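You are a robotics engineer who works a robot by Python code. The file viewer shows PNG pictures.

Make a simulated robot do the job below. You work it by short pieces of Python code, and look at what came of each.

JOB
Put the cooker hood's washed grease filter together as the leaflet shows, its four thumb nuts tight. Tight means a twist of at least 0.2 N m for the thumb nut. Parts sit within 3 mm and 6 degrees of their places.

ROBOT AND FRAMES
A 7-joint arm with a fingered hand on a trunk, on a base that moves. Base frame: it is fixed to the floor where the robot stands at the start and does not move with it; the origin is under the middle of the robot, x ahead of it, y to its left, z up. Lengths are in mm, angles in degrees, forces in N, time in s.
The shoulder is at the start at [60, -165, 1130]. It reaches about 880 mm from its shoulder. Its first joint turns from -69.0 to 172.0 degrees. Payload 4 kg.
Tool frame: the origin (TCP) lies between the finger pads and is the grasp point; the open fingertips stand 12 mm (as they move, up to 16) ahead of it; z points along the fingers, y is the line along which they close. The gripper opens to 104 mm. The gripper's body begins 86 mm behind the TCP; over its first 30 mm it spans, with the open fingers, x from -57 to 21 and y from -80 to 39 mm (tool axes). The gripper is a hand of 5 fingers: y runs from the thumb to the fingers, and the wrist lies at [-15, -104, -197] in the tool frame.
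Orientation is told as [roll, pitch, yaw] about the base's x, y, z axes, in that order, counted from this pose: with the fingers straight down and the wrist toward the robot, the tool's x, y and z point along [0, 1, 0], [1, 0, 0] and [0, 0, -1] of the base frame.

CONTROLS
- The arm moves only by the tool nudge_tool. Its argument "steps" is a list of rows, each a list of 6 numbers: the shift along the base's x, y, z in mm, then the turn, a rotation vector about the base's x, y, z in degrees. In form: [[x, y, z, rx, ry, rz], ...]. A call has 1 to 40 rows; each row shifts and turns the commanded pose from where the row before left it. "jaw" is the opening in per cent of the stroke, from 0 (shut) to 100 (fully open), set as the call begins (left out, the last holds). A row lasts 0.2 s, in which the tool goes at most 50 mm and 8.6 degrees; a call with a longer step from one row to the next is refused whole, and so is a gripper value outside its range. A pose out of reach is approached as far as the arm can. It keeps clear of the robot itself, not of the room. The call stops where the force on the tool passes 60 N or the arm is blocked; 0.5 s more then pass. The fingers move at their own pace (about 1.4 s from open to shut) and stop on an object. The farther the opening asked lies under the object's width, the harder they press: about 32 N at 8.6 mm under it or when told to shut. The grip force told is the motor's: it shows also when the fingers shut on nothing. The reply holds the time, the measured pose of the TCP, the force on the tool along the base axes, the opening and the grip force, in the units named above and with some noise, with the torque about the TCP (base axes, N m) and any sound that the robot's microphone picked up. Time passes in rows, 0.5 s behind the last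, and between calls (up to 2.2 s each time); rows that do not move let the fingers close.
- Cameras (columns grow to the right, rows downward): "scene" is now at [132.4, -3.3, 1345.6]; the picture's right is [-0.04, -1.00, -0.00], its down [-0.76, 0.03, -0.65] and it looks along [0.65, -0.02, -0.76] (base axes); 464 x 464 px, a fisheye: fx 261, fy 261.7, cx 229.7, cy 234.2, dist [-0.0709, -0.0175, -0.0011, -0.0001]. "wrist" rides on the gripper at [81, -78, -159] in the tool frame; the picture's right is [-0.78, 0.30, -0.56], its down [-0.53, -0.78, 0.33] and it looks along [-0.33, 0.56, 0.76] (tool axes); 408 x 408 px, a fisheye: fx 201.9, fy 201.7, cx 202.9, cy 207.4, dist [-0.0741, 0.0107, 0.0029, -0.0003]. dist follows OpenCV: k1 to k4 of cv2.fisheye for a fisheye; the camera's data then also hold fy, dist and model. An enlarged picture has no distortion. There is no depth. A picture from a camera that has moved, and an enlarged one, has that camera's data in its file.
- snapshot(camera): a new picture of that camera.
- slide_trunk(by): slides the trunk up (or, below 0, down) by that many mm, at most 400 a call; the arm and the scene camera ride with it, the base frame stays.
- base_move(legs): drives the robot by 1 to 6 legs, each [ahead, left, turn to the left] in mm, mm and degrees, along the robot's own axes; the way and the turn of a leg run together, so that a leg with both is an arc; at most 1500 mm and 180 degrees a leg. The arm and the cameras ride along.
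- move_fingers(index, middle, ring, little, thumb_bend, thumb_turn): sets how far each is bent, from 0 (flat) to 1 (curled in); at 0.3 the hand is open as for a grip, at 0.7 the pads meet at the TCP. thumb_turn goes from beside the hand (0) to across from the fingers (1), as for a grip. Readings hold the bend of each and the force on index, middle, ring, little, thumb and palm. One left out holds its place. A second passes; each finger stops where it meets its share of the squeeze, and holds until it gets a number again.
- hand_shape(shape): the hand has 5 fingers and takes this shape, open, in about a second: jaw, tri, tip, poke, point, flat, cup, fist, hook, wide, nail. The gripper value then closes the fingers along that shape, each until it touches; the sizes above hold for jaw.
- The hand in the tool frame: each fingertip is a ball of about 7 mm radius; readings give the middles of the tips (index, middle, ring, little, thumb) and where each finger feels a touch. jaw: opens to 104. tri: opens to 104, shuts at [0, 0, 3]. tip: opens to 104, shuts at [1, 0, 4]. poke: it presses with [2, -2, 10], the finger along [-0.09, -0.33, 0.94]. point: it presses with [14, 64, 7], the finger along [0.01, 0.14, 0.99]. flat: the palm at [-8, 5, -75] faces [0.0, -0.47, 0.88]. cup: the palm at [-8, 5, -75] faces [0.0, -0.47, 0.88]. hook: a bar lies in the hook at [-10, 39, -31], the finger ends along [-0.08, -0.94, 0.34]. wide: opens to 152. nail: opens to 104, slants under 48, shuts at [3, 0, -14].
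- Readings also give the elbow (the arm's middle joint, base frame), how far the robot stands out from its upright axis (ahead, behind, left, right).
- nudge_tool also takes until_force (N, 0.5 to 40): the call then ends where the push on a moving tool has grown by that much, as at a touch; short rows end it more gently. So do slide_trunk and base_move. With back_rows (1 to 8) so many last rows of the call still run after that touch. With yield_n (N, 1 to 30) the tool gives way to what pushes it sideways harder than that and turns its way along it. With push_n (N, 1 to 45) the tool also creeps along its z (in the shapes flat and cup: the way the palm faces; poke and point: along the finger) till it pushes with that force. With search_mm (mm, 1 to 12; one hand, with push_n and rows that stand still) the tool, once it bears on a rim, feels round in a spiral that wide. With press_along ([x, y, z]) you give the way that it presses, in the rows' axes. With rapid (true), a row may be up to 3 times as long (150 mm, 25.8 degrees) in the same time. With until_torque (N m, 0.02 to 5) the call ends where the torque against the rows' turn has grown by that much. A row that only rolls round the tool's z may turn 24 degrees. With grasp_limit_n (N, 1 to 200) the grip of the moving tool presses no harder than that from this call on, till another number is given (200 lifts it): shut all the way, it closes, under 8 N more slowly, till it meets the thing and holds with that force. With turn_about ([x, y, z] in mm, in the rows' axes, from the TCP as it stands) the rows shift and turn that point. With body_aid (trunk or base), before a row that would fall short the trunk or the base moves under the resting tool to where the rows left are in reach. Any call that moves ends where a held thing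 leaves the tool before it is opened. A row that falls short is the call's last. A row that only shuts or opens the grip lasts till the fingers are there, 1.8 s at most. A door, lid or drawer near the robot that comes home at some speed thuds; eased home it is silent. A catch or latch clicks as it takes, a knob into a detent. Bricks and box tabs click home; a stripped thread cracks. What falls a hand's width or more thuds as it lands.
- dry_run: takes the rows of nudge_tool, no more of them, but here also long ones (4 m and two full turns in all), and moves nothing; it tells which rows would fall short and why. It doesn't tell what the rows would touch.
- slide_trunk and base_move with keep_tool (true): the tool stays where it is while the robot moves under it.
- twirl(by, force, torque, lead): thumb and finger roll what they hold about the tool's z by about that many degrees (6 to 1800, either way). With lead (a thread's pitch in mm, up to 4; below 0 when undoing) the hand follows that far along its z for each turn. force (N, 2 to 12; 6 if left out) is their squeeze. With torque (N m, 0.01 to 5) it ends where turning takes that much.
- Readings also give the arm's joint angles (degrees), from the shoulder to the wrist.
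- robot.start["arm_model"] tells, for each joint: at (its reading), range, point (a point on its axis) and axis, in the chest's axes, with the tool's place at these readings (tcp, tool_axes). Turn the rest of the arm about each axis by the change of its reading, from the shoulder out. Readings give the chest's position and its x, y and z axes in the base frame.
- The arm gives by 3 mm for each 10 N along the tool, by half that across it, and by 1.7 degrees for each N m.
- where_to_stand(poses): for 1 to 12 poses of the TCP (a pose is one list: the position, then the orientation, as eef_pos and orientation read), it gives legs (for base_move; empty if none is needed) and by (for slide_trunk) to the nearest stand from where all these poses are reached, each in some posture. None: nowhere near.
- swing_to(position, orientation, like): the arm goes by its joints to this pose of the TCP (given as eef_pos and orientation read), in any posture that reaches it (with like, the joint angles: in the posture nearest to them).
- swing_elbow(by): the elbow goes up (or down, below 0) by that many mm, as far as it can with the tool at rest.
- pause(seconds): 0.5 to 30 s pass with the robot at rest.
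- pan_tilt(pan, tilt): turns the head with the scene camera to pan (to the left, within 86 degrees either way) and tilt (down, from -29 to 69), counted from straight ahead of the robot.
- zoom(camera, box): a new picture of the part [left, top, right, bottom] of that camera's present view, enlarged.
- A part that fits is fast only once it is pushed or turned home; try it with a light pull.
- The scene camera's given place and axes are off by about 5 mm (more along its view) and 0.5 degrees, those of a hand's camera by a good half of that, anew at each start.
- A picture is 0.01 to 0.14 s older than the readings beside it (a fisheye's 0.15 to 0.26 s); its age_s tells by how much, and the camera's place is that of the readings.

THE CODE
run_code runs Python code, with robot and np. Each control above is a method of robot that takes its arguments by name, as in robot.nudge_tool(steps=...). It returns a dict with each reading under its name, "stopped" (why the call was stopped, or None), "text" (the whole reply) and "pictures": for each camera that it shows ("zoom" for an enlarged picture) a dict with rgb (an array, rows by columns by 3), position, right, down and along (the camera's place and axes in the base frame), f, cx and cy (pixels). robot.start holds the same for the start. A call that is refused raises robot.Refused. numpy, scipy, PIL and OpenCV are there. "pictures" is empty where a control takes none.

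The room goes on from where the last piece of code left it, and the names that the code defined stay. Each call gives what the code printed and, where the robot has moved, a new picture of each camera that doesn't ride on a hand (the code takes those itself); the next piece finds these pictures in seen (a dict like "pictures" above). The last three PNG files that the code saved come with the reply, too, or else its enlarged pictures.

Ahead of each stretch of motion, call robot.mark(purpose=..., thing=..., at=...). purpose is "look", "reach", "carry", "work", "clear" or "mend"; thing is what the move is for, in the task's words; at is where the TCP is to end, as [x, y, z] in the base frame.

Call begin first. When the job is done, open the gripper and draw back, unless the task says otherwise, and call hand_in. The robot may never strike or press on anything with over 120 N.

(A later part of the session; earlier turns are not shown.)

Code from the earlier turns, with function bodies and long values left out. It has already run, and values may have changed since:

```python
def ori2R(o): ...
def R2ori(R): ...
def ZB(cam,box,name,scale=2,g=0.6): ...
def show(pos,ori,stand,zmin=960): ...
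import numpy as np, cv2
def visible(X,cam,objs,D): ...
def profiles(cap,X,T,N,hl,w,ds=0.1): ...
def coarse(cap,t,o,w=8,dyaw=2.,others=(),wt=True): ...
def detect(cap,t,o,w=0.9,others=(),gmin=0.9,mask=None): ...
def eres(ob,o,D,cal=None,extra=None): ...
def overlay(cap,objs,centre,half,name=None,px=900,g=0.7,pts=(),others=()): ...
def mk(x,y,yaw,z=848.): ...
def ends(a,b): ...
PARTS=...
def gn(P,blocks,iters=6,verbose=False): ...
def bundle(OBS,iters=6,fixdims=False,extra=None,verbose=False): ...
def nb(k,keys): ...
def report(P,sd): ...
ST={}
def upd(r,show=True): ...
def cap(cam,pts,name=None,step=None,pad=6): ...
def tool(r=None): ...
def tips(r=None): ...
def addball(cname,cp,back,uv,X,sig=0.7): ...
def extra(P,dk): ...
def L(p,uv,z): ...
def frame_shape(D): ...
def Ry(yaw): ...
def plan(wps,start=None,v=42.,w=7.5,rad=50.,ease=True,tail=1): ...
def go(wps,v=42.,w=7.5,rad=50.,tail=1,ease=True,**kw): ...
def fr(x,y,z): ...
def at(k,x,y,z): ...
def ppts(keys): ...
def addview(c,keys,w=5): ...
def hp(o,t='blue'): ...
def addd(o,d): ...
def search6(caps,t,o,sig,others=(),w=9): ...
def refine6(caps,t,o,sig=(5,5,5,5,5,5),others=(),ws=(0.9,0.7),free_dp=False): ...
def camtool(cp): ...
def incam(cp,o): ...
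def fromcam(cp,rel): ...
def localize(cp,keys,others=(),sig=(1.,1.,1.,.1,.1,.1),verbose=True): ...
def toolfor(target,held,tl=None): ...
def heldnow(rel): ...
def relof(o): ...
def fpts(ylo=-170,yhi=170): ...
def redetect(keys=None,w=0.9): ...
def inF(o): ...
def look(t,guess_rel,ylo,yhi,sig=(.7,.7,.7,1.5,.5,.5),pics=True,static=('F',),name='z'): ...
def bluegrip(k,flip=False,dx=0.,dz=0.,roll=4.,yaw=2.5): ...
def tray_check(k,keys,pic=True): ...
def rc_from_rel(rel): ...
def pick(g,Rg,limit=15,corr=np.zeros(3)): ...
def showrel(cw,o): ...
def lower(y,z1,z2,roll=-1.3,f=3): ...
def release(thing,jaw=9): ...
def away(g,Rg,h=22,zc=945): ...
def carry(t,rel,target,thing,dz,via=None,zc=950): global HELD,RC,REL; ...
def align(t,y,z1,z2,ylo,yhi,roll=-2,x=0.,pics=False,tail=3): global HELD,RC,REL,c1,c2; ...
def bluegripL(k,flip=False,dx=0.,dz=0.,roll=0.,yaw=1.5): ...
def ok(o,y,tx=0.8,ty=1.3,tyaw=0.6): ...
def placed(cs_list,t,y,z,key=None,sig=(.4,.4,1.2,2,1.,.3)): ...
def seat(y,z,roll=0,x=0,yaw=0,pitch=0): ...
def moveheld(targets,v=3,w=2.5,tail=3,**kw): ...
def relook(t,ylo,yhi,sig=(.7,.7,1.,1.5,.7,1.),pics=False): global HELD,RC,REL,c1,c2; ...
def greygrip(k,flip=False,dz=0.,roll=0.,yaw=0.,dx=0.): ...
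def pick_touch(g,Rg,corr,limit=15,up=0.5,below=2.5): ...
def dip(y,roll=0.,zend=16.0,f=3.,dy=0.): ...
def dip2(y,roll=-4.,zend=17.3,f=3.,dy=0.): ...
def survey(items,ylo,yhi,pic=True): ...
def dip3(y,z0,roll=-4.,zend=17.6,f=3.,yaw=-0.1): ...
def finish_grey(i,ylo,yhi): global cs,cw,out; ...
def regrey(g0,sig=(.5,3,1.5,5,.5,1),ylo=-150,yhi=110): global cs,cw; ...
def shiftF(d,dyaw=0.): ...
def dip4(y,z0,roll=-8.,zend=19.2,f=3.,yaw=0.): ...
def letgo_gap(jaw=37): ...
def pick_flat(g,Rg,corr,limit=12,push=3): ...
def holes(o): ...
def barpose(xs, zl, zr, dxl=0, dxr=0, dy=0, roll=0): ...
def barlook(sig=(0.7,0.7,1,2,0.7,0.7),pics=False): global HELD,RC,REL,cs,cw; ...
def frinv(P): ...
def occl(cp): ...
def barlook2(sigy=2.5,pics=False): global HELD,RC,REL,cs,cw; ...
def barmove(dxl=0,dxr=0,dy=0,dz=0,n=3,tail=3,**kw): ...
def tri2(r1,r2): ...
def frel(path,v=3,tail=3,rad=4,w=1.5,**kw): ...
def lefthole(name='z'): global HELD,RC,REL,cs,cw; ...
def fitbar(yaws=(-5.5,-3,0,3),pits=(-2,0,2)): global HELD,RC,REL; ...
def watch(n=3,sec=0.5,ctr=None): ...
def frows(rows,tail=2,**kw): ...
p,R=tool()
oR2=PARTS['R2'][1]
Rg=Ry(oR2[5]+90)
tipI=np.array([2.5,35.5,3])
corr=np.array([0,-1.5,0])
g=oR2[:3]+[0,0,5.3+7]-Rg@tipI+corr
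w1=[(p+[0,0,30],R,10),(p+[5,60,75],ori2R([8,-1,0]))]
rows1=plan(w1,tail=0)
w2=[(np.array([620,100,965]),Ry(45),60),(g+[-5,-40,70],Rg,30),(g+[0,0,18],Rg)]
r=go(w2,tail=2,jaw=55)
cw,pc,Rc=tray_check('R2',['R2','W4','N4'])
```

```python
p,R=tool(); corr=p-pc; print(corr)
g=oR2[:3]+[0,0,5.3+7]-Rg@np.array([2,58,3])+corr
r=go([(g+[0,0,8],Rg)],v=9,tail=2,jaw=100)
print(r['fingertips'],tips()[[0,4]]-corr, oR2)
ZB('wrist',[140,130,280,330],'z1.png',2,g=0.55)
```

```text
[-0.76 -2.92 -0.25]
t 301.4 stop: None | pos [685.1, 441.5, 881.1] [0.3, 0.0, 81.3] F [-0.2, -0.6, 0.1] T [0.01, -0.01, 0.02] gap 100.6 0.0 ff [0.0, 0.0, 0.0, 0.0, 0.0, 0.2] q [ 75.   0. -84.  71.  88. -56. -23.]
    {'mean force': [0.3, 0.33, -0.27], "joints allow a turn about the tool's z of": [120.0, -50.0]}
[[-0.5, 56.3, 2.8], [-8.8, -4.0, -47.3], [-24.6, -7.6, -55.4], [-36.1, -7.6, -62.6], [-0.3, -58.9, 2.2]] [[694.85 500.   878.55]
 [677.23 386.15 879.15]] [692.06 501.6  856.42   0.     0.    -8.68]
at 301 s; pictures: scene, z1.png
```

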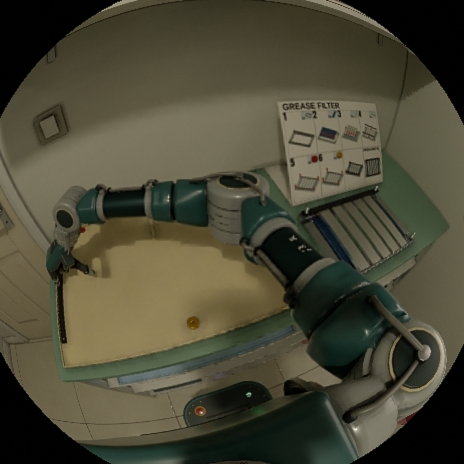

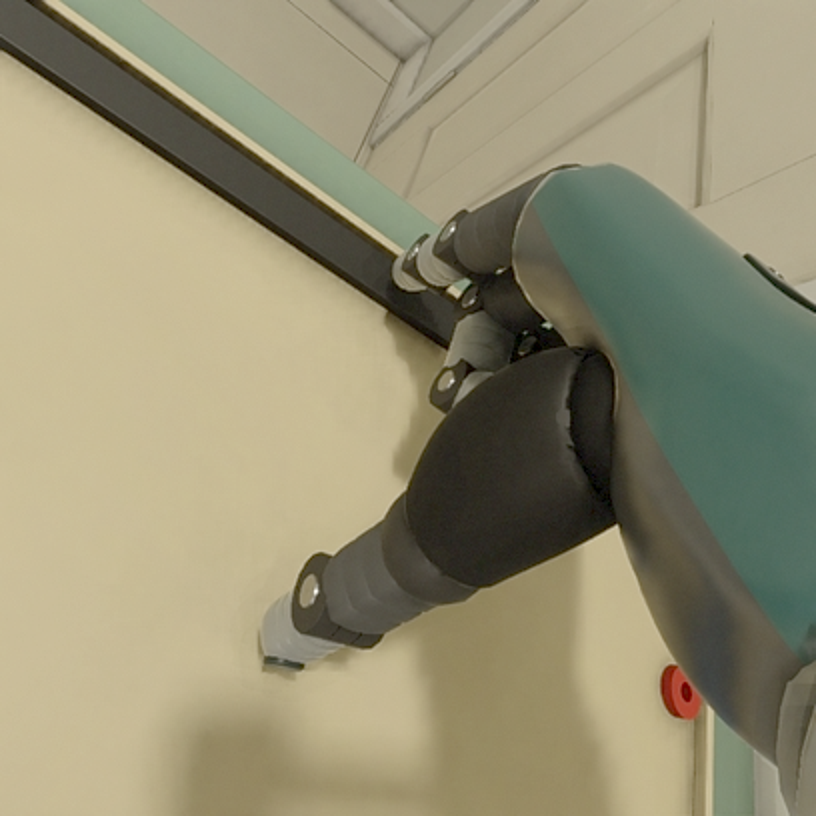

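```python
rows=[[-1.5,0.8,-3,0,0,0],[-1,0.6,-3,0,0,0]]+[[0,0,-1.5,0,0,0]]*6
r=upd(robot.nudge_tool(steps=rows,until_force=2))
n=np.array([-0.151,-0.9885,0])
robot.mark(purpose='work',thing='second black bar',at=np.round(tool()[0]+n*43,1).tolist())
rows=[[0]*6]+[np.r_[n*s,0,0,0].tolist() for s in(2,4,6,7,7,7,6,4)]+[[0]*6]*2
r=upd(robot.nudge_tool(steps=rows,push_n=3))
print(r['fingertips'],r.get('touch'))
ZB('wrist',[40,60,300,330],'z1.png',2,g=0.55)
ZB('scene',[30,210,150,360],'z2.png',2,g=0.55)
```

```text
t 303.4 stop: stopped in row 7: the force on the tool changed by as much as was asked; the commanded pose now lies on the row's line, as far along as the tool got | pos [683.5, 442.2, 868.6] [0.3, -0.1, 81.3] F [0.4, -0.9, 1.2] T [0.05, 0.02, -0.03] gap 104.2 0.0 ff [0.7, 0.0, 0.0, 0.1, 0.0, 0.1] q [ 74.   0. -84.  70.  87. -55. -24.]
    {'touch': [[0.6, 58.5, 8.1], None, None, None, None], "joints allow a turn about the tool's z of": [120.0, -50.0], 'stopped in row 7': "the force on the tool changed by as much as was asked; the commanded pose now lies on the row's line, as far along as the tool got"}
t 305.8 stop: None | pos [677.1, 399.7, 861.3] [0.2, -0.1, 81.3] F [-0.2, 0.4, 3.7] T [-0.02, 0.03, 0.02] gap 104.2 0.0 ff [1.3, 0.1, 0.0, 0.0, 1.6, 0.1] q [ 72.   8. -84.  77.  86. -55. -24.]
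    {'mean force': [-0.27, -0.26, 1.38], 'touch': [[0.8, 58.3, 6.8], None, None, None, [0.0, -59.4, 7.1]], "joints allow a turn about the tool's z of": [150.0, -70.0]}
[[-0.3, 58.3, 2.1], [-8.8, -4.0, -47.3], [-24.6, -7.6, -55.4], [-36.1, -7.6, -62.6], [-0.3, -58.9, 2.2]] [[0.8, 58.3, 6.8], None, None, None, [0.0, -59.4, 7.1]]
at 306 s; pictures: scene, z1.png, z2.png
```

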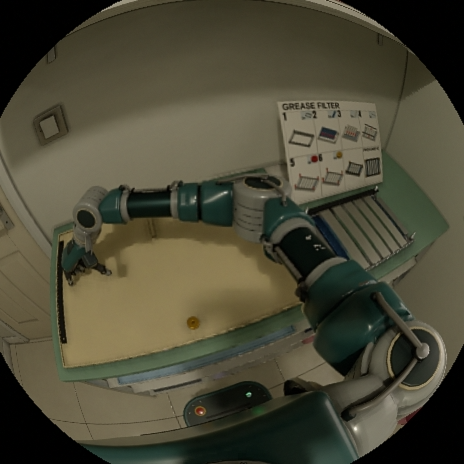

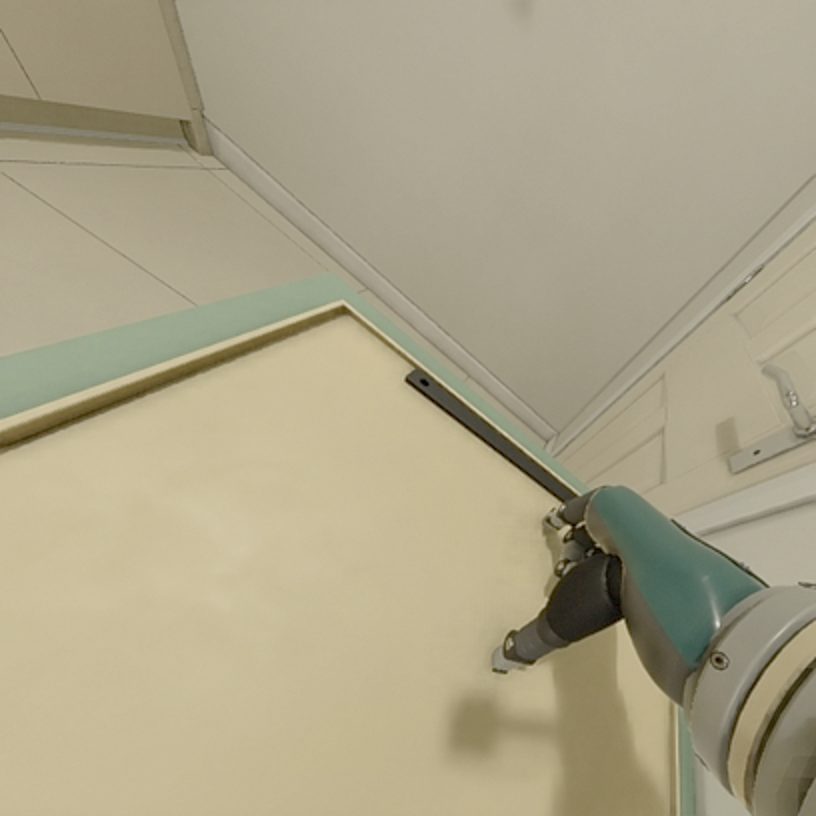

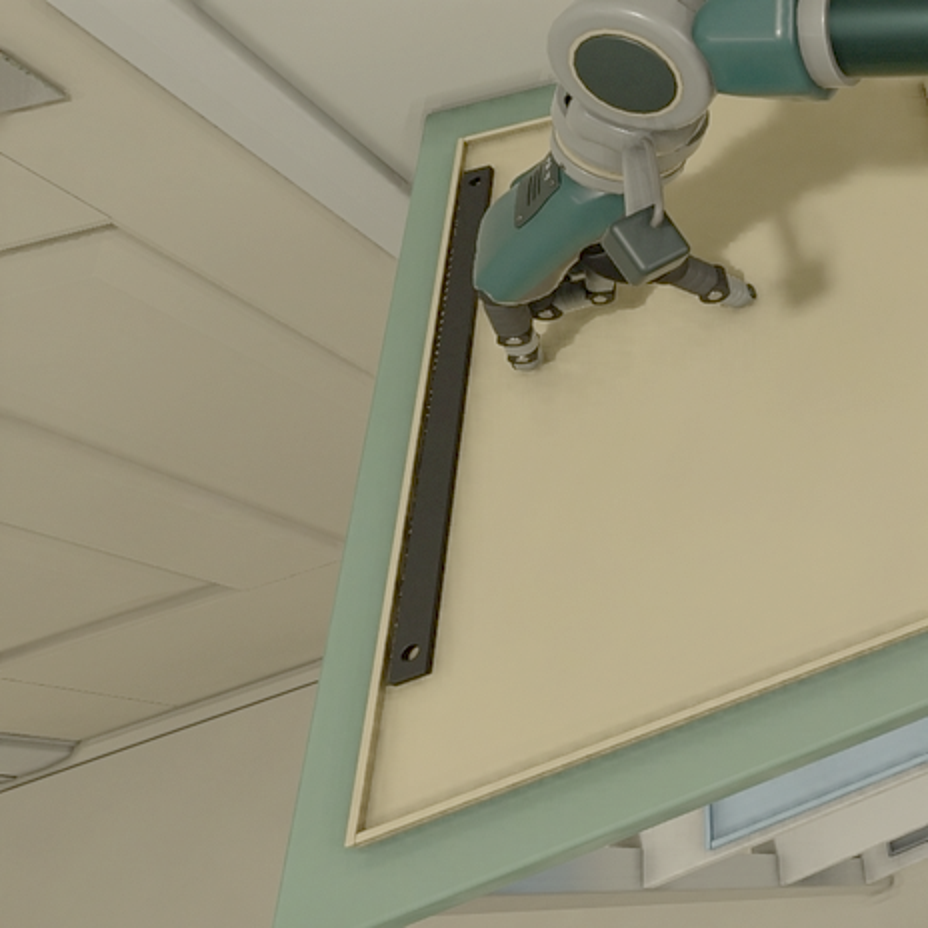

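```python
cs=cap('scene',ppts(['R2','N1']),step=55)
localize(cs,['N1'],sig=(.5,.5,.5,.05,.05,.05))
res=search6([cs],'bar',oR2,(2,3,.01,.01,.01,1),w=10); res=refine6([cs],'bar',res[0],sig=(3,3,.01,.01,.01,2)); print(res,oR2)
cw=cap('wrist',np.array([oR2[:3]+[a,b,0] for a in(-170,-100,-30,30) for b in(-20,40)]),step=60)
overlay(cw,[('bar',oR2)],oR2[:3]+[-140,25,0],(40,30),'z1.png',900,g=0.5)
overlay(cs,[('bar',oR2)],oR2[:3]+[-140,25,0],(40,30),'z2.png',900,g=0.5)
```

```text
loc scene shift [-0.14 -0.01 -0.03] rot [-0.01  0.01 -0.  ] n 48 / 48 med 0.19
(array([691.81, 501.7 , 856.42,  -0.  ,   0.  ,  -8.67]), array([0.12, 0.11, 0.01, 0.01, 0.01, 0.07]), [(87, 164, 0.08)]) [692.06 501.6  856.42   0.     0.    -8.68]
at 306 s; pictures: z1.png, z2.png
```

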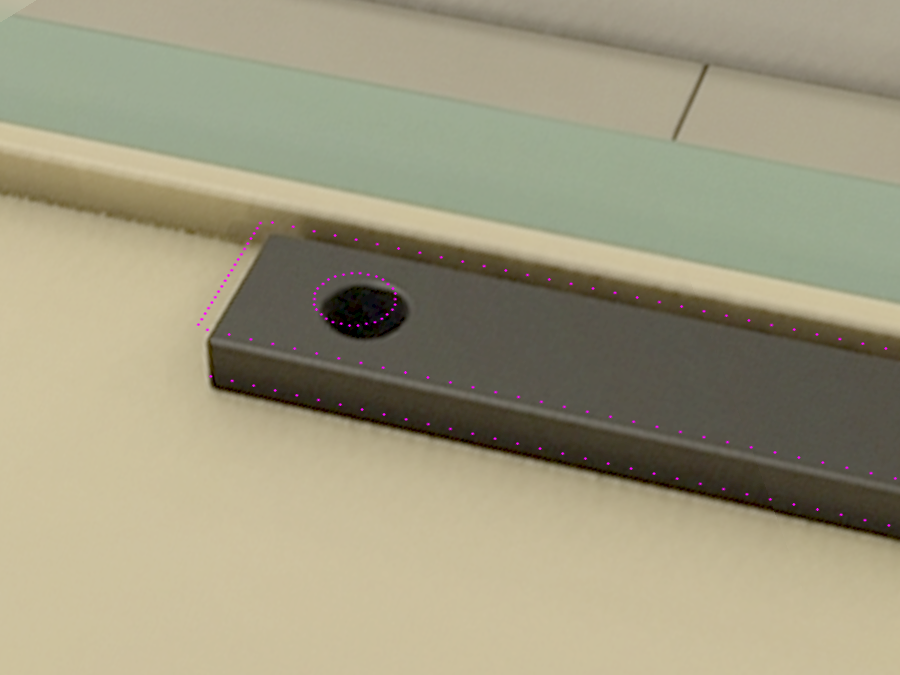

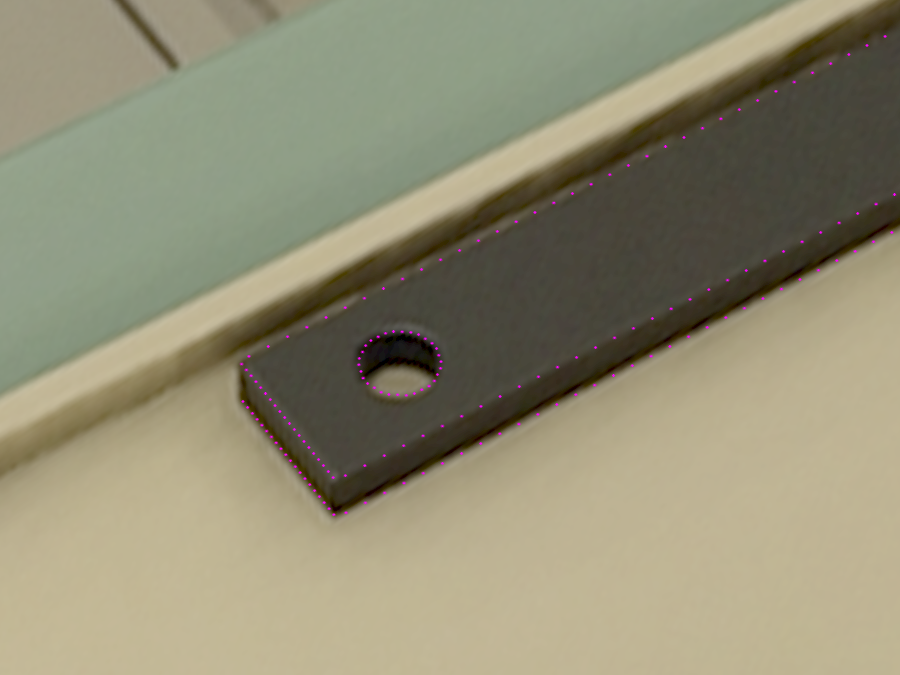

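```python
u=np.array([np.cos(np.radians(-8.67)),np.sin(np.radians(-8.67)),0])
hole=np.array([691.9,501.65,856.4+5.3])-u*149.74; print(hole)
p,R=tool()
g=hole+[0,0,6]-Rg@np.array([0.3,58.3,2.1])+np.array([-0.8,-2.6,0])-n*0.8
robot.mark(purpose='mend',thing='second black bar',at=np.round(g,1).tolist())
r=go([(p+[-3,0,22],Rg,12),(g+[10,-5,18],Rg,10),(g+[0,0,5],Rg)],v=25,tail=2)
cs=cap('scene',np.r_[ppts(['N1']),hp(oR2,'bar')],step=55); localize(cs,['R2','N1'])
cw=cap('wrist',np.r_[hp(oR2,'bar')[::3],ppts(['N1'])],step=70); localize(cw,['R2','N1'],sig=(2,2,2,.1,.1,.1))
pc,Rc=camtool(cw); tipc=pc+Rc@np.array(ST['fingertips'][0]); print('tip',tipc,'hole',hole,ST['fingertips'][0])
_,bs=overlay(cs,[('bar',oR2)],hole+[0,0,8],(25,25),'z1.png',700,g=0.5)
_,bw=overlay(cw,[('bar',oR2)],hole+[0,0,8],(25,25),'z2.png',700,g=0.5)
```

```text
[543.87 524.22 861.7 ]
t 308.0 stop: None | pos [532.6, 467.1, 872.4] [-0.1, 0.0, 81.1] F [-0.4, -0.4, 0.2] T [0.0, 0.01, 0.01] gap 104.2 0.0 ff [0.0, 0.1, 0.0, 0.1, 0.0, 0.0] q [ 72.   4. -90. 101.  66. -56.  10.]
    {'mean force': [-0.36, 0.32, 0.19], "joints allow a turn about the tool's z of": [110.0, -100.0]}
loc scene shift [-0.1   0.13 -0.13] rot [-0.01  0.   -0.01] n 75 / 80 med 0.14
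loc wrist shift [-0.51  1.21  0.6 ] rot [ 0.02  0.   -0.  ] n 20 / 22 med 0.05
tip [541.87 524.06 871.77] hole [543.87 524.22 861.7 ] [-0.3, 58.3, 2.1]
at 308 s; pictures: scene, z1.png, z2.png
```

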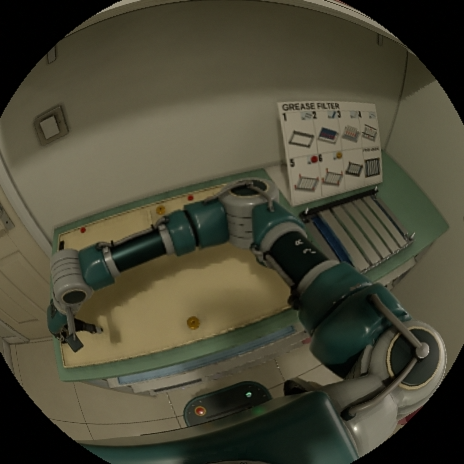

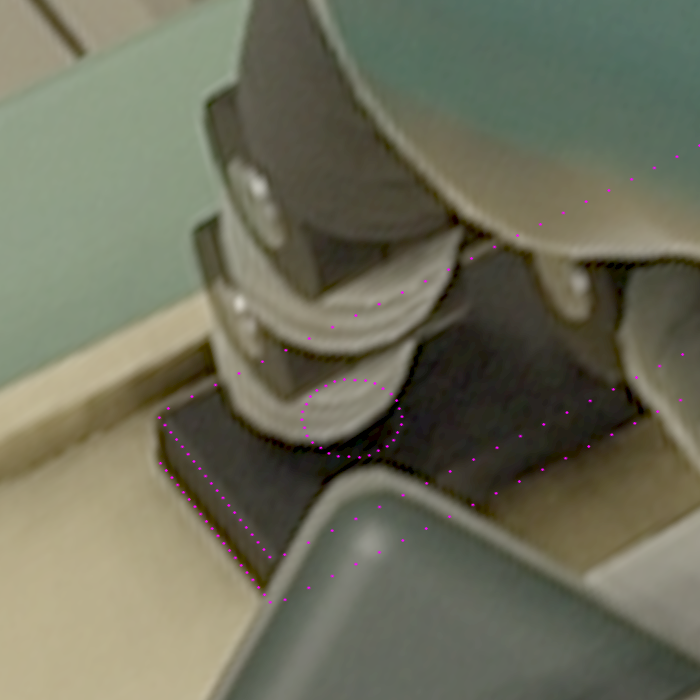

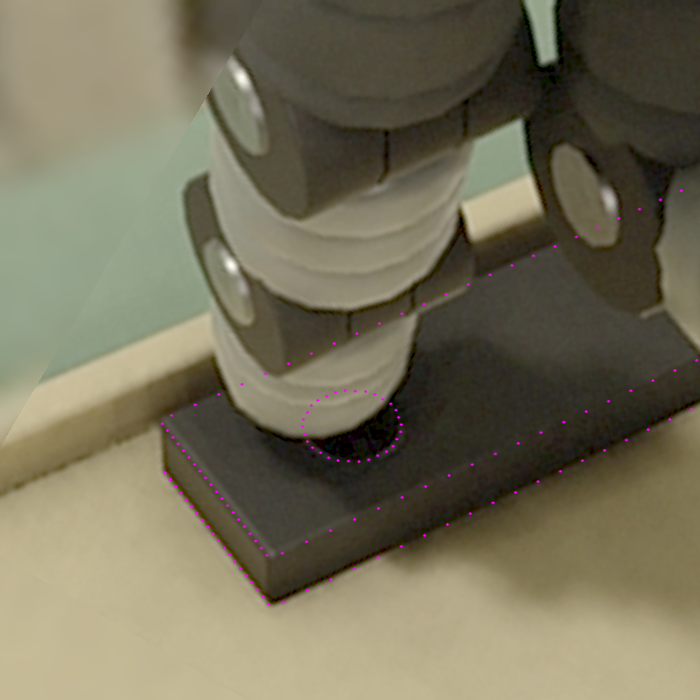

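```python
rows=[[1.3,0,-1,0,0,0],[1.0,0,-1.5,0,0,0]]+[[0,0,-1.5,0,0,0]]*5
r=upd(robot.nudge_tool(steps=rows,until_force=3))
d=np.cos(np.radians(7.5))*n+np.sin(np.radians(7.5))*u
robot.mark(purpose='work',thing='second black bar',at=np.round(tool()[0]+d*80,1).tolist())
rows=[[0]*6]*3+[np.r_[d*s,0,0,0].tolist() for s in(1.5,3,4.5,6)]+[[0]*6]
r=upd(robot.nudge_tool(steps=rows,push_n=4))
ZB('wrist',[130,140,260,270],'z1.png',2,g=0.55)
```

```text
t 310.0 stop: stopped in row 7: the force on the tool changed by as much as was asked; the commanded pose now lies on the row's line, as far along as the tool got | pos [536.2, 464.6, 868.5] [-0.1, -0.5, 81.4] F [-0.1, 0.2, 0.9] T [0.1, -0.01, 0.03] gap 96.6 0.1 ff [1.4, 0.0, 0.0, 0.0, 0.0, 0.0] q [ 71.   4. -90. 101.  66. -55.   9.]
    {'touch': [[-0.1, 59.9, 7.0], None, None, None, None], "joints allow a turn about the tool's z of": [120.0, -100.0], 'stopped in row 7': "the force on the tool changed by as much as was asked; the commanded pose now lies on the row's line, as far along as the tool got"}
t 312.1 stop: None | pos [536.9, 450.4, 870.7] [-0.2, -0.6, 81.5] F [-0.2, 1.9, 6.5] T [0.38, -0.02, 0.03] gap 96.1 0.1 ff [7.8, 0.0, 0.0, 0.1, 0.0, 0.0] q [ 71.   7. -90. 103.  66. -55.   8.]
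    {'touch': [[3.2, 57.0, 8.9], None, None, None, None], "joints allow a turn about the tool's z of": [120.0, -110.0]}
at 312 s; pictures: scene, z1.png
```

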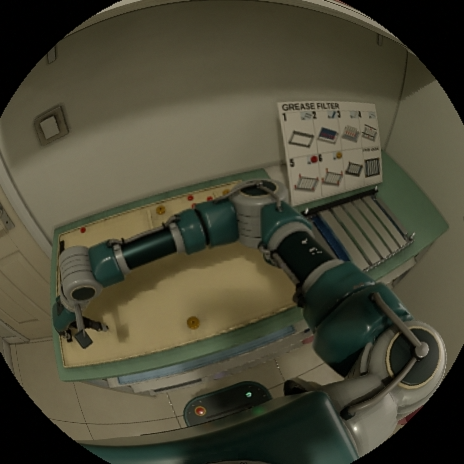

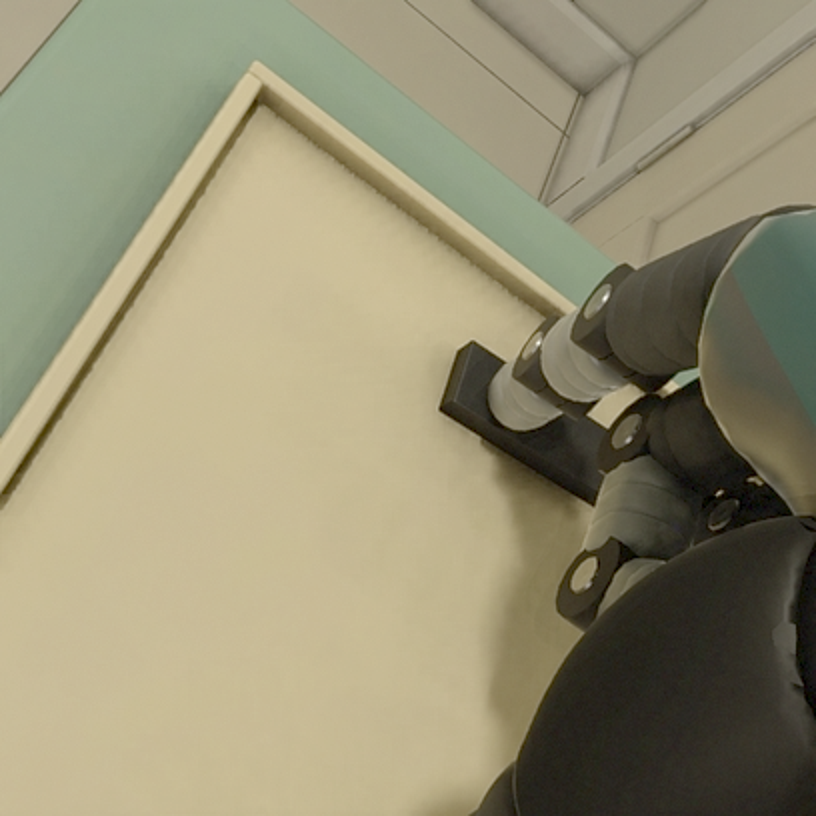

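```python
rows=[np.r_[d*s,0,0,0].tolist() for s in(3,6,9,10,10,10,9,6,3)]+[[0]*6]*2
r=upd(robot.nudge_tool(steps=rows,push_n=4))
print(r['fingertips'])
ZB('wrist',[100,110,300,310],'z1.png',2,g=0.55)
ZB('scene',[30,210,170,370],'z2.png',2,g=0.55)
```

```text
t 316.5 stop: None | pos [534.9, 383.7, 869.4] [-0.2, -0.1, 81.4] F [0.1, 0.1, 4.1] T [0.23, -0.03, 0.02] gap 97.9 0.1 ff [4.1, 0.1, 0.0, 0.1, 0.1, 0.1] q [ 71.  18. -89. 111.  68. -55.   5.]
    {'mean force': [-0.16, 0.79, 4.08], 'touch': [[0.7, 53.8, 8.4], None, None, None, None], "joints allow a turn about the tool's z of": [150.0, -180.0]}
[[0.5, 54.7, 2.9], [-8.8, -4.0, -47.3], [-24.6, -7.6, -55.4], [-36.1, -7.6, -62.6], [-0.3, -58.9, 2.2]]
at 317 s; pictures: scene, z1.png, z2.png
```

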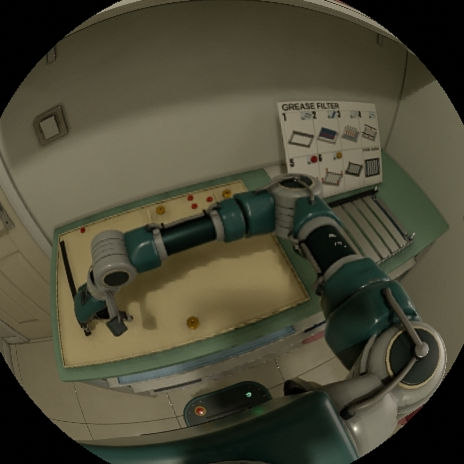

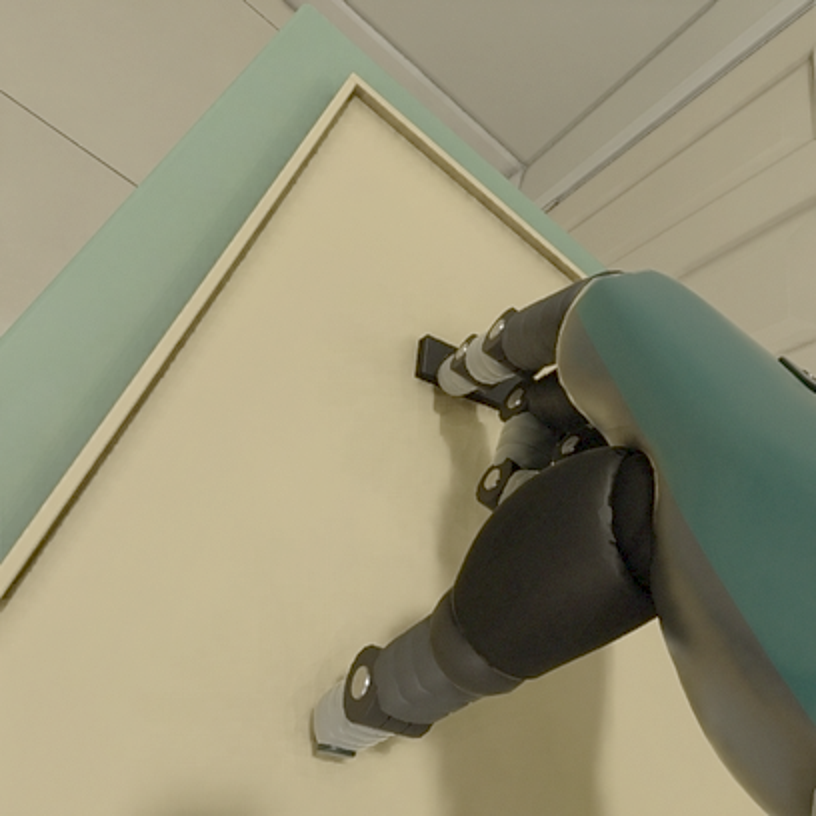

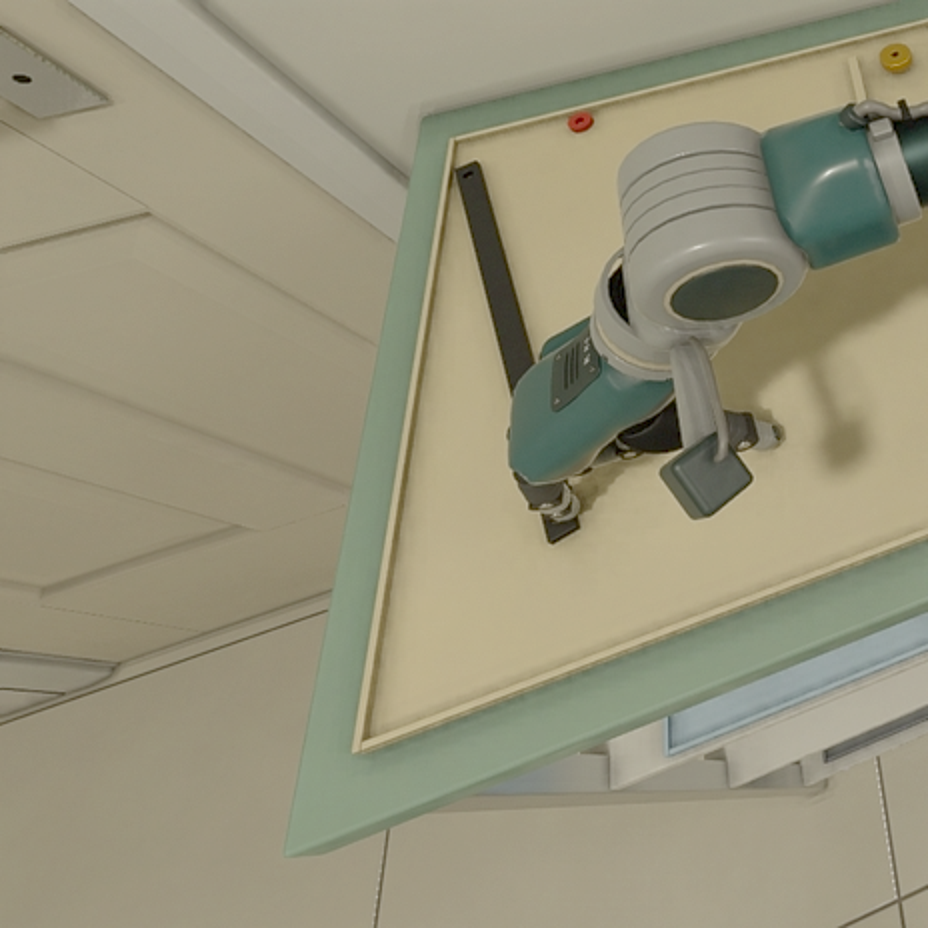

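```python
hn=tips()[0]+[0.8,1.5,0]; far=np.array([691.9,501.65,0])+u*149.74+[0,4,0]
yw=np.degrees(np.arctan2(far[1]-hn[1],far[0]-hn[0])); c=hn[:2]+149.74*np.array([np.cos(np.radians(yw)),np.sin(np.radians(yw))])
o=np.array([c[0],c[1],856.42,0,0,yw]); print(o)
cs=cap('scene',np.r_[hp(o,'bar'),ppts(['N1','W4'])],step=55); localize(cs,['N1','W4'])
res=search6([cs],'bar',o,(3,3,.01,.01,.01,1.5),w=12); res=refine6([cs],'bar',res[0],sig=(3,3,.01,.01,.01,2)); print(res)
oR2=res[0]; PARTS['R2']=('bar',oR2)
overlay(cs,[('bar',oR2)],oR2[:3],(150,110),'z1.png',1000,g=0.6)
print('centre to rim',(oR2[:3]-[691.9,501.65,856.4])@n+11.4)
for ori in([0,0,-7.4],[8,8,-7.4],[18,-3,-7.4],[-8,0,-7.4]):
    for z in(28,70):
        show(fr(-102.35,0,z),ori,(145,254,-7,1166))
```

```text
[691.53 461.2  856.42   0.     0.     8.39]
loc scene shift [ 0.02  0.15 -0.14] rot [-0.02  0.01 -0.  ] n 76 / 76 med 0.13
(array([690.55, 461.3 , 856.42,  -0.  ,   0.  ,   5.81]), array([0.11, 0.08, 0.01, 0.01, 0.01, 0.05]), [(90, 164, 0.06)])
centre to rim 51.487079160661885
[ 351.11 -307.77  880.  ] [0, 0, -7.4] d=407
     60 [-45.  42.  64. 111.  77. -73. -23.] 21 [ -10. -136.  991.]
     180 [ 162.   47.  114.  111. -100.  -36. -147.] 8 [ 226. -184. 1372.]
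[ 351.11 -307.77  922.  ] [0, 0, -7.4] d=400
     60 [-48.  45.  70. 113.  80. -76. -20.] 18 [ -10. -150. 1010.]
     180 [ 165.   41.  112.  113. -107.  -37. -138.] 5 [ 222. -159. 1402.]
[ 351.11 -307.77  880.  ] [8, 8, -7.4] d=439
     60 [-42.  48.  62. 104.  80. -83. -19.] 24 [  15. -164. 1002.]
     80 [-64.  55.  67. 104.  92. -66. -18.] 2 [ -10. -184. 1081.]
     180 [ 159.   47.  118.  104. -123.  -36. -118.] 11 [ 238. -187. 1366.]
[ 351.11 -307.77  922.  ] [8, 8, -7.4] d=434
     60 [-45.  51.  68. 105.  84. -86. -16.] 21 [  16. -176. 1021.]
     180 [ 162.   42.  115.  105. -128.  -39. -111.] 8 [ 234. -164. 1394.]
[ 351.11 -307.77  880.  ] [18, -3, -7.4] d=466
     60 [-44.  45.  64.  97.  95. -77. -28.] 22 [   2. -149.  994.]
     80 [-63.  51.  65.  97. 109. -62. -31.] 3 [ -24. -170. 1069.]
     180 [ 161.   55.  112.   97. -121.  -52. -120.] 9 [ 213. -210. 1336.]
[ 351.11 -307.77  922.  ] [18, -3, -7.4] d=458
     60 [-47.  48.  70.  99.  97. -79. -24.] 19 [   0. -160. 1013.]
     180 [ 165.   49.  110.   99. -123.  -54. -116.] 5 [ 211. -191. 1366.]
[ 351.11 -307.77  880.  ] [-8, 0, -7.4] d=382
     60 [-46.  40.  64. 117.  68. -71. -22.] 20 [ -16. -127.  987.]
     180 [ 162.   45.  115.  117.  -83.  -33. -167.] 5 [ 230. -177. 1380.]
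[ 351.11 -307.77  922.  ] [-8, 0, -7.4] d=374
     60 [-48.  44.  70. 118.  72. -75. -19.] 18 [ -16. -142. 1005.]
     180 [ 166.   39.  112.  118.  -92.  -33. -157.] 4 [ 225. -150. 1411.]
at 319 s; pictures: z1.png
```

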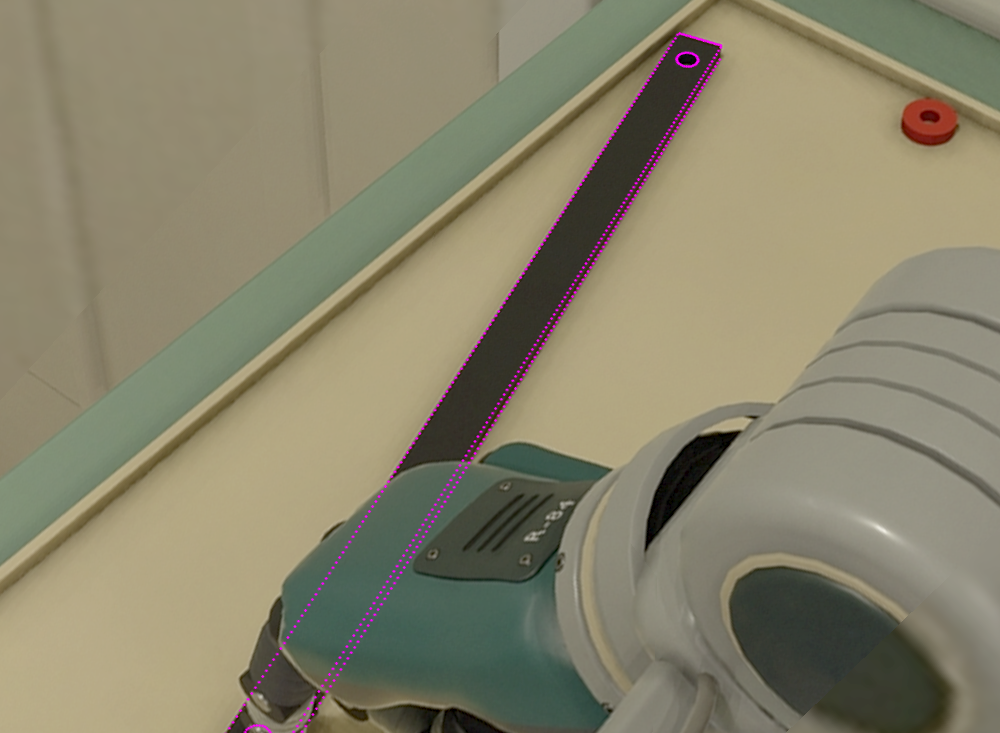

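```python
Rg=Ry(oR2[5]+90)
corr=np.array([-0.8,-2.4,0])
g=np.r_[oR2[:2],848.3]+corr+Rg@np.array([0.5,0,0])
robot.mark(purpose='reach',thing='second black bar',at=np.round(g,1).tolist())
upd(robot.nudge_tool(steps=[[0,0,5,0,0,0],[1,0,10,0,0,0]]))
p,R=tool()
r=go([(p+[40,20,12],Ry(86),20),(g+[-10,-5,35],Rg,15),(g+[0,0,14],Rg)],v=30,tail=2,jaw=27)
cw,pc,Rc=tray_check('R2',['R2','W4','N1'])
print(R2ori(Rc), 'bar centre in tool', Rc.T@(oR2[:3]-pc), r['fingertips'])
```

```text
t 320.7 stop: None | pos [535.7, 382.9, 882.4] [-0.1, 0.2, 81.5] F [1.1, 0.1, -1.1] T [0.02, 0.0, -0.02] gap 102.1 0.0 ff [0.0, 0.0, 0.0, 0.0, 0.1, 0.1] q [ 72.  18. -88. 111.  70. -56.   5.]
    {"joints allow a turn about the tool's z of": [150.0, -180.0]}
t 323.4 stop: None | pos [689.6, 460.0, 863.2] [0.1, -0.1, 95.8] F [0.4, -0.1, 0.0] T [-0.04, -0.01, 0.01] gap 29.8 0.0 ff [0.0, 0.0, 0.0, 0.0, 0.1, 0.0] q [ 74.  -7. -84.  56.  99. -60. -48.]
    {'mean force': [0.16, 0.25, -0.13], "joints allow a turn about the tool's z of": [130.0, -30.0]}
loc wrist shift [-1.33  2.96 -1.25] rot [-0.02  0.04  0.16] n 198 / 206 med 0.09
tool by camera [688.79 462.46 862.11] reading [689.6 460.  863.2]
[-0.05 -0.06 95.68] bar centre in tool [-1.64 -1.34  5.69] [[2.2, 22.1, -14.6], [-8.8, -4.0, -47.3], [-24.6, -7.6, -55.4], [-36.1, -7.6, -62.6], [2.1, -22.1, -15.6]]
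at 323 s; pictures: scene, z1.png
```

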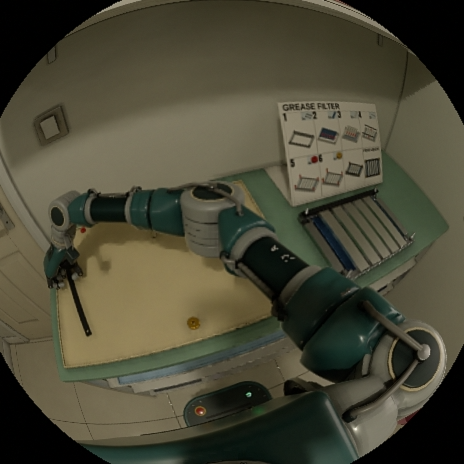

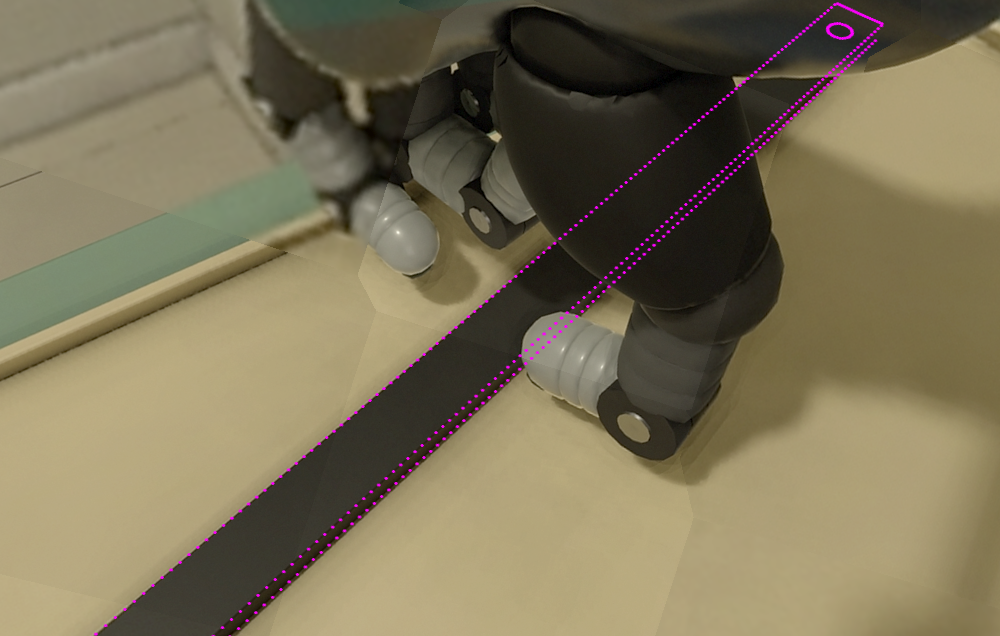

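```python
dd=Rc@np.array([-0.8,-0.8,0])
rows=[[dd[0]/2,dd[1]/2,-3,0,0,0],[dd[0]/2,dd[1]/2,-4,0,0,0],[0,0,-3,0,0,0]]+[[0,0,-1.5,0,0,0]]*7
r=upd(robot.nudge_tool(steps=rows,until_force=3))
print(r['fingertips'],r.get('touch'))
cw,pc,Rc=tray_check('R2',['R2','W4','N1'])
print(R2ori(Rc), 'bar centre in tool', Rc.T@(oR2[:3]-pc))
```

```text
t 325.7 stop: stopped in row 9: the force on the tool changed by as much as was asked; the commanded pose now lies on the row's line, as far along as the tool got | pos [690.5, 459.3, 848.2] [0.1, -0.2, 95.8] F [1.0, 0.8, 2.9] T [0.03, 0.01, -0.01] gap 28.7 0.2 ff [2.3, 0.0, 0.0, 0.0, 0.0, 0.0] q [ 73.  -7. -84.  55.  99. -60. -50.]
    {'touch': [[6.2, 17.3, -6.9], None, None, None, None], "joints allow a turn about the tool's z of": [130.0, -20.0], 'stopped in row 9': "the force on the tool changed by as much as was asked; the commanded pose now lies on the row's line, as far along as the tool got"}
[[2.0, 21.4, -14.4], [-8.8, -4.0, -47.3], [-24.6, -7.6, -55.4], [-36.1, -7.6, -62.6], [2.1, -22.1, -15.6]] [[6.2, 17.3, -6.9], None, None, None, None]
loc wrist shift [-0.2   2.42  0.76] rot [-0.03  0.01 -0.08] n 196 / 210 med 0.24
tool by camera [691.39 461.1  850.25] reading [690.5 459.3 848.2]
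[-0.1  -0.1  95.79] bar centre in tool [ 0.8   0.3  -6.17]
at 326 s; pictures: scene, z1.png
```

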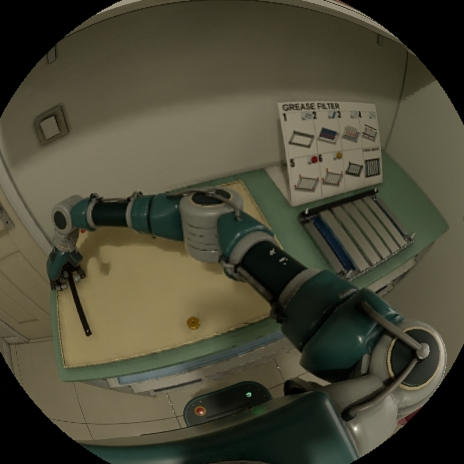

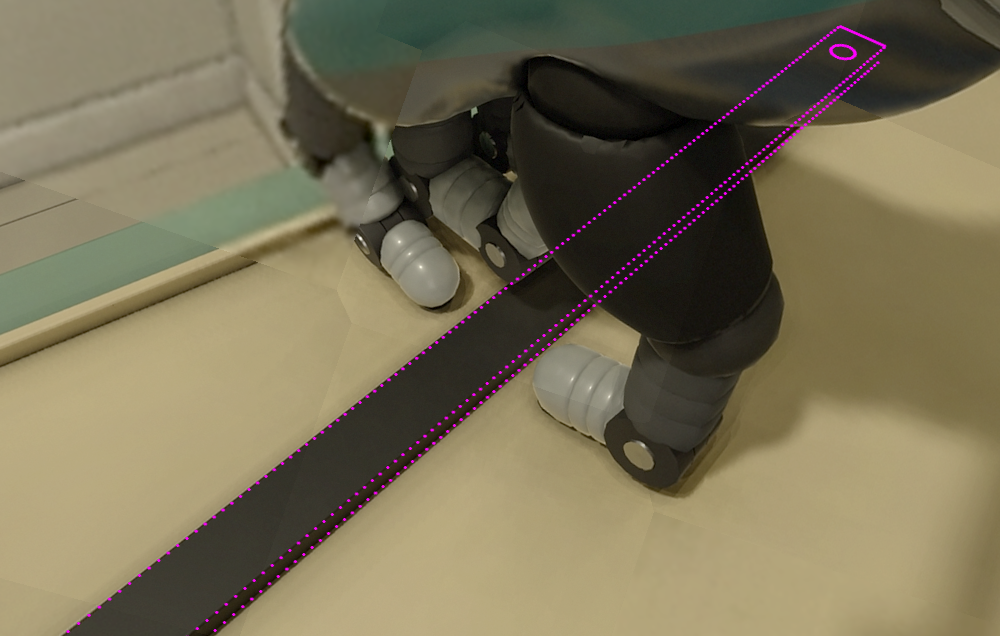

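```python
dd=Rc@np.array([1.4,0,0])
r=upd(robot.nudge_tool(steps=[[dd[0],dd[1],0,0,0,0]]+[[0]*6]*2,jaw=0,grasp_limit_n=6,push_n=3))
print(r['fingertips'], r.get('touch'))
if 9.5<r['finger_gap']<13 and min(r['finger forces'][0],r['finger forces'][4])>3:
    robot.mark(purpose='carry',thing='second black bar',at=[690,459,885])
    r=upd(robot.nudge_tool(steps=[[0,0,4,0,0,0],[0,0,8,0,0,0],[0,0,8,0,0,0],[0,0,8,0,0,0],[0,0,6,0,0,0],[0,0,3,0,0,0]]+[[0]*6]*3))
    print(r['fingertips'], r.get('touch'))
ZB('wrist',[40,120,320,330],'z1.png',2)
ZB('scene',[20,200,150,350],'z2.png',2)
```

```text
t 326.8 stop: None | pos [689.5, 459.2, 848.6] [0.1, -0.1, 95.8] F [-0.6, -0.5, 0.8] T [0.01, -0.03, -0.01] gap 13.2 6.4 ff [1.7, 0.1, 0.0, 0.0, 1.4, 0.0] q [ 73.  -7. -84.  55.  98. -60. -49.]
    {'mean force': [-0.18, 0.43, 1.24], 'touch': [[2.9, 8.2, -11.7], None, None, None, [2.2, -8.9, -13.1]], "joints allow a turn about the tool's z of": [130.0, -20.0]}
[[3.5, 13.0, -14.4], [-8.8, -4.0, -47.3], [-24.6, -7.6, -55.4], [-36.1, -7.6, -62.6], [1.8, -14.8, -15.5]] [[2.9, 8.2, -11.7], None, None, None, [2.2, -8.9, -13.1]]
at 327 s; pictures: scene, z1.png, z2.png
```

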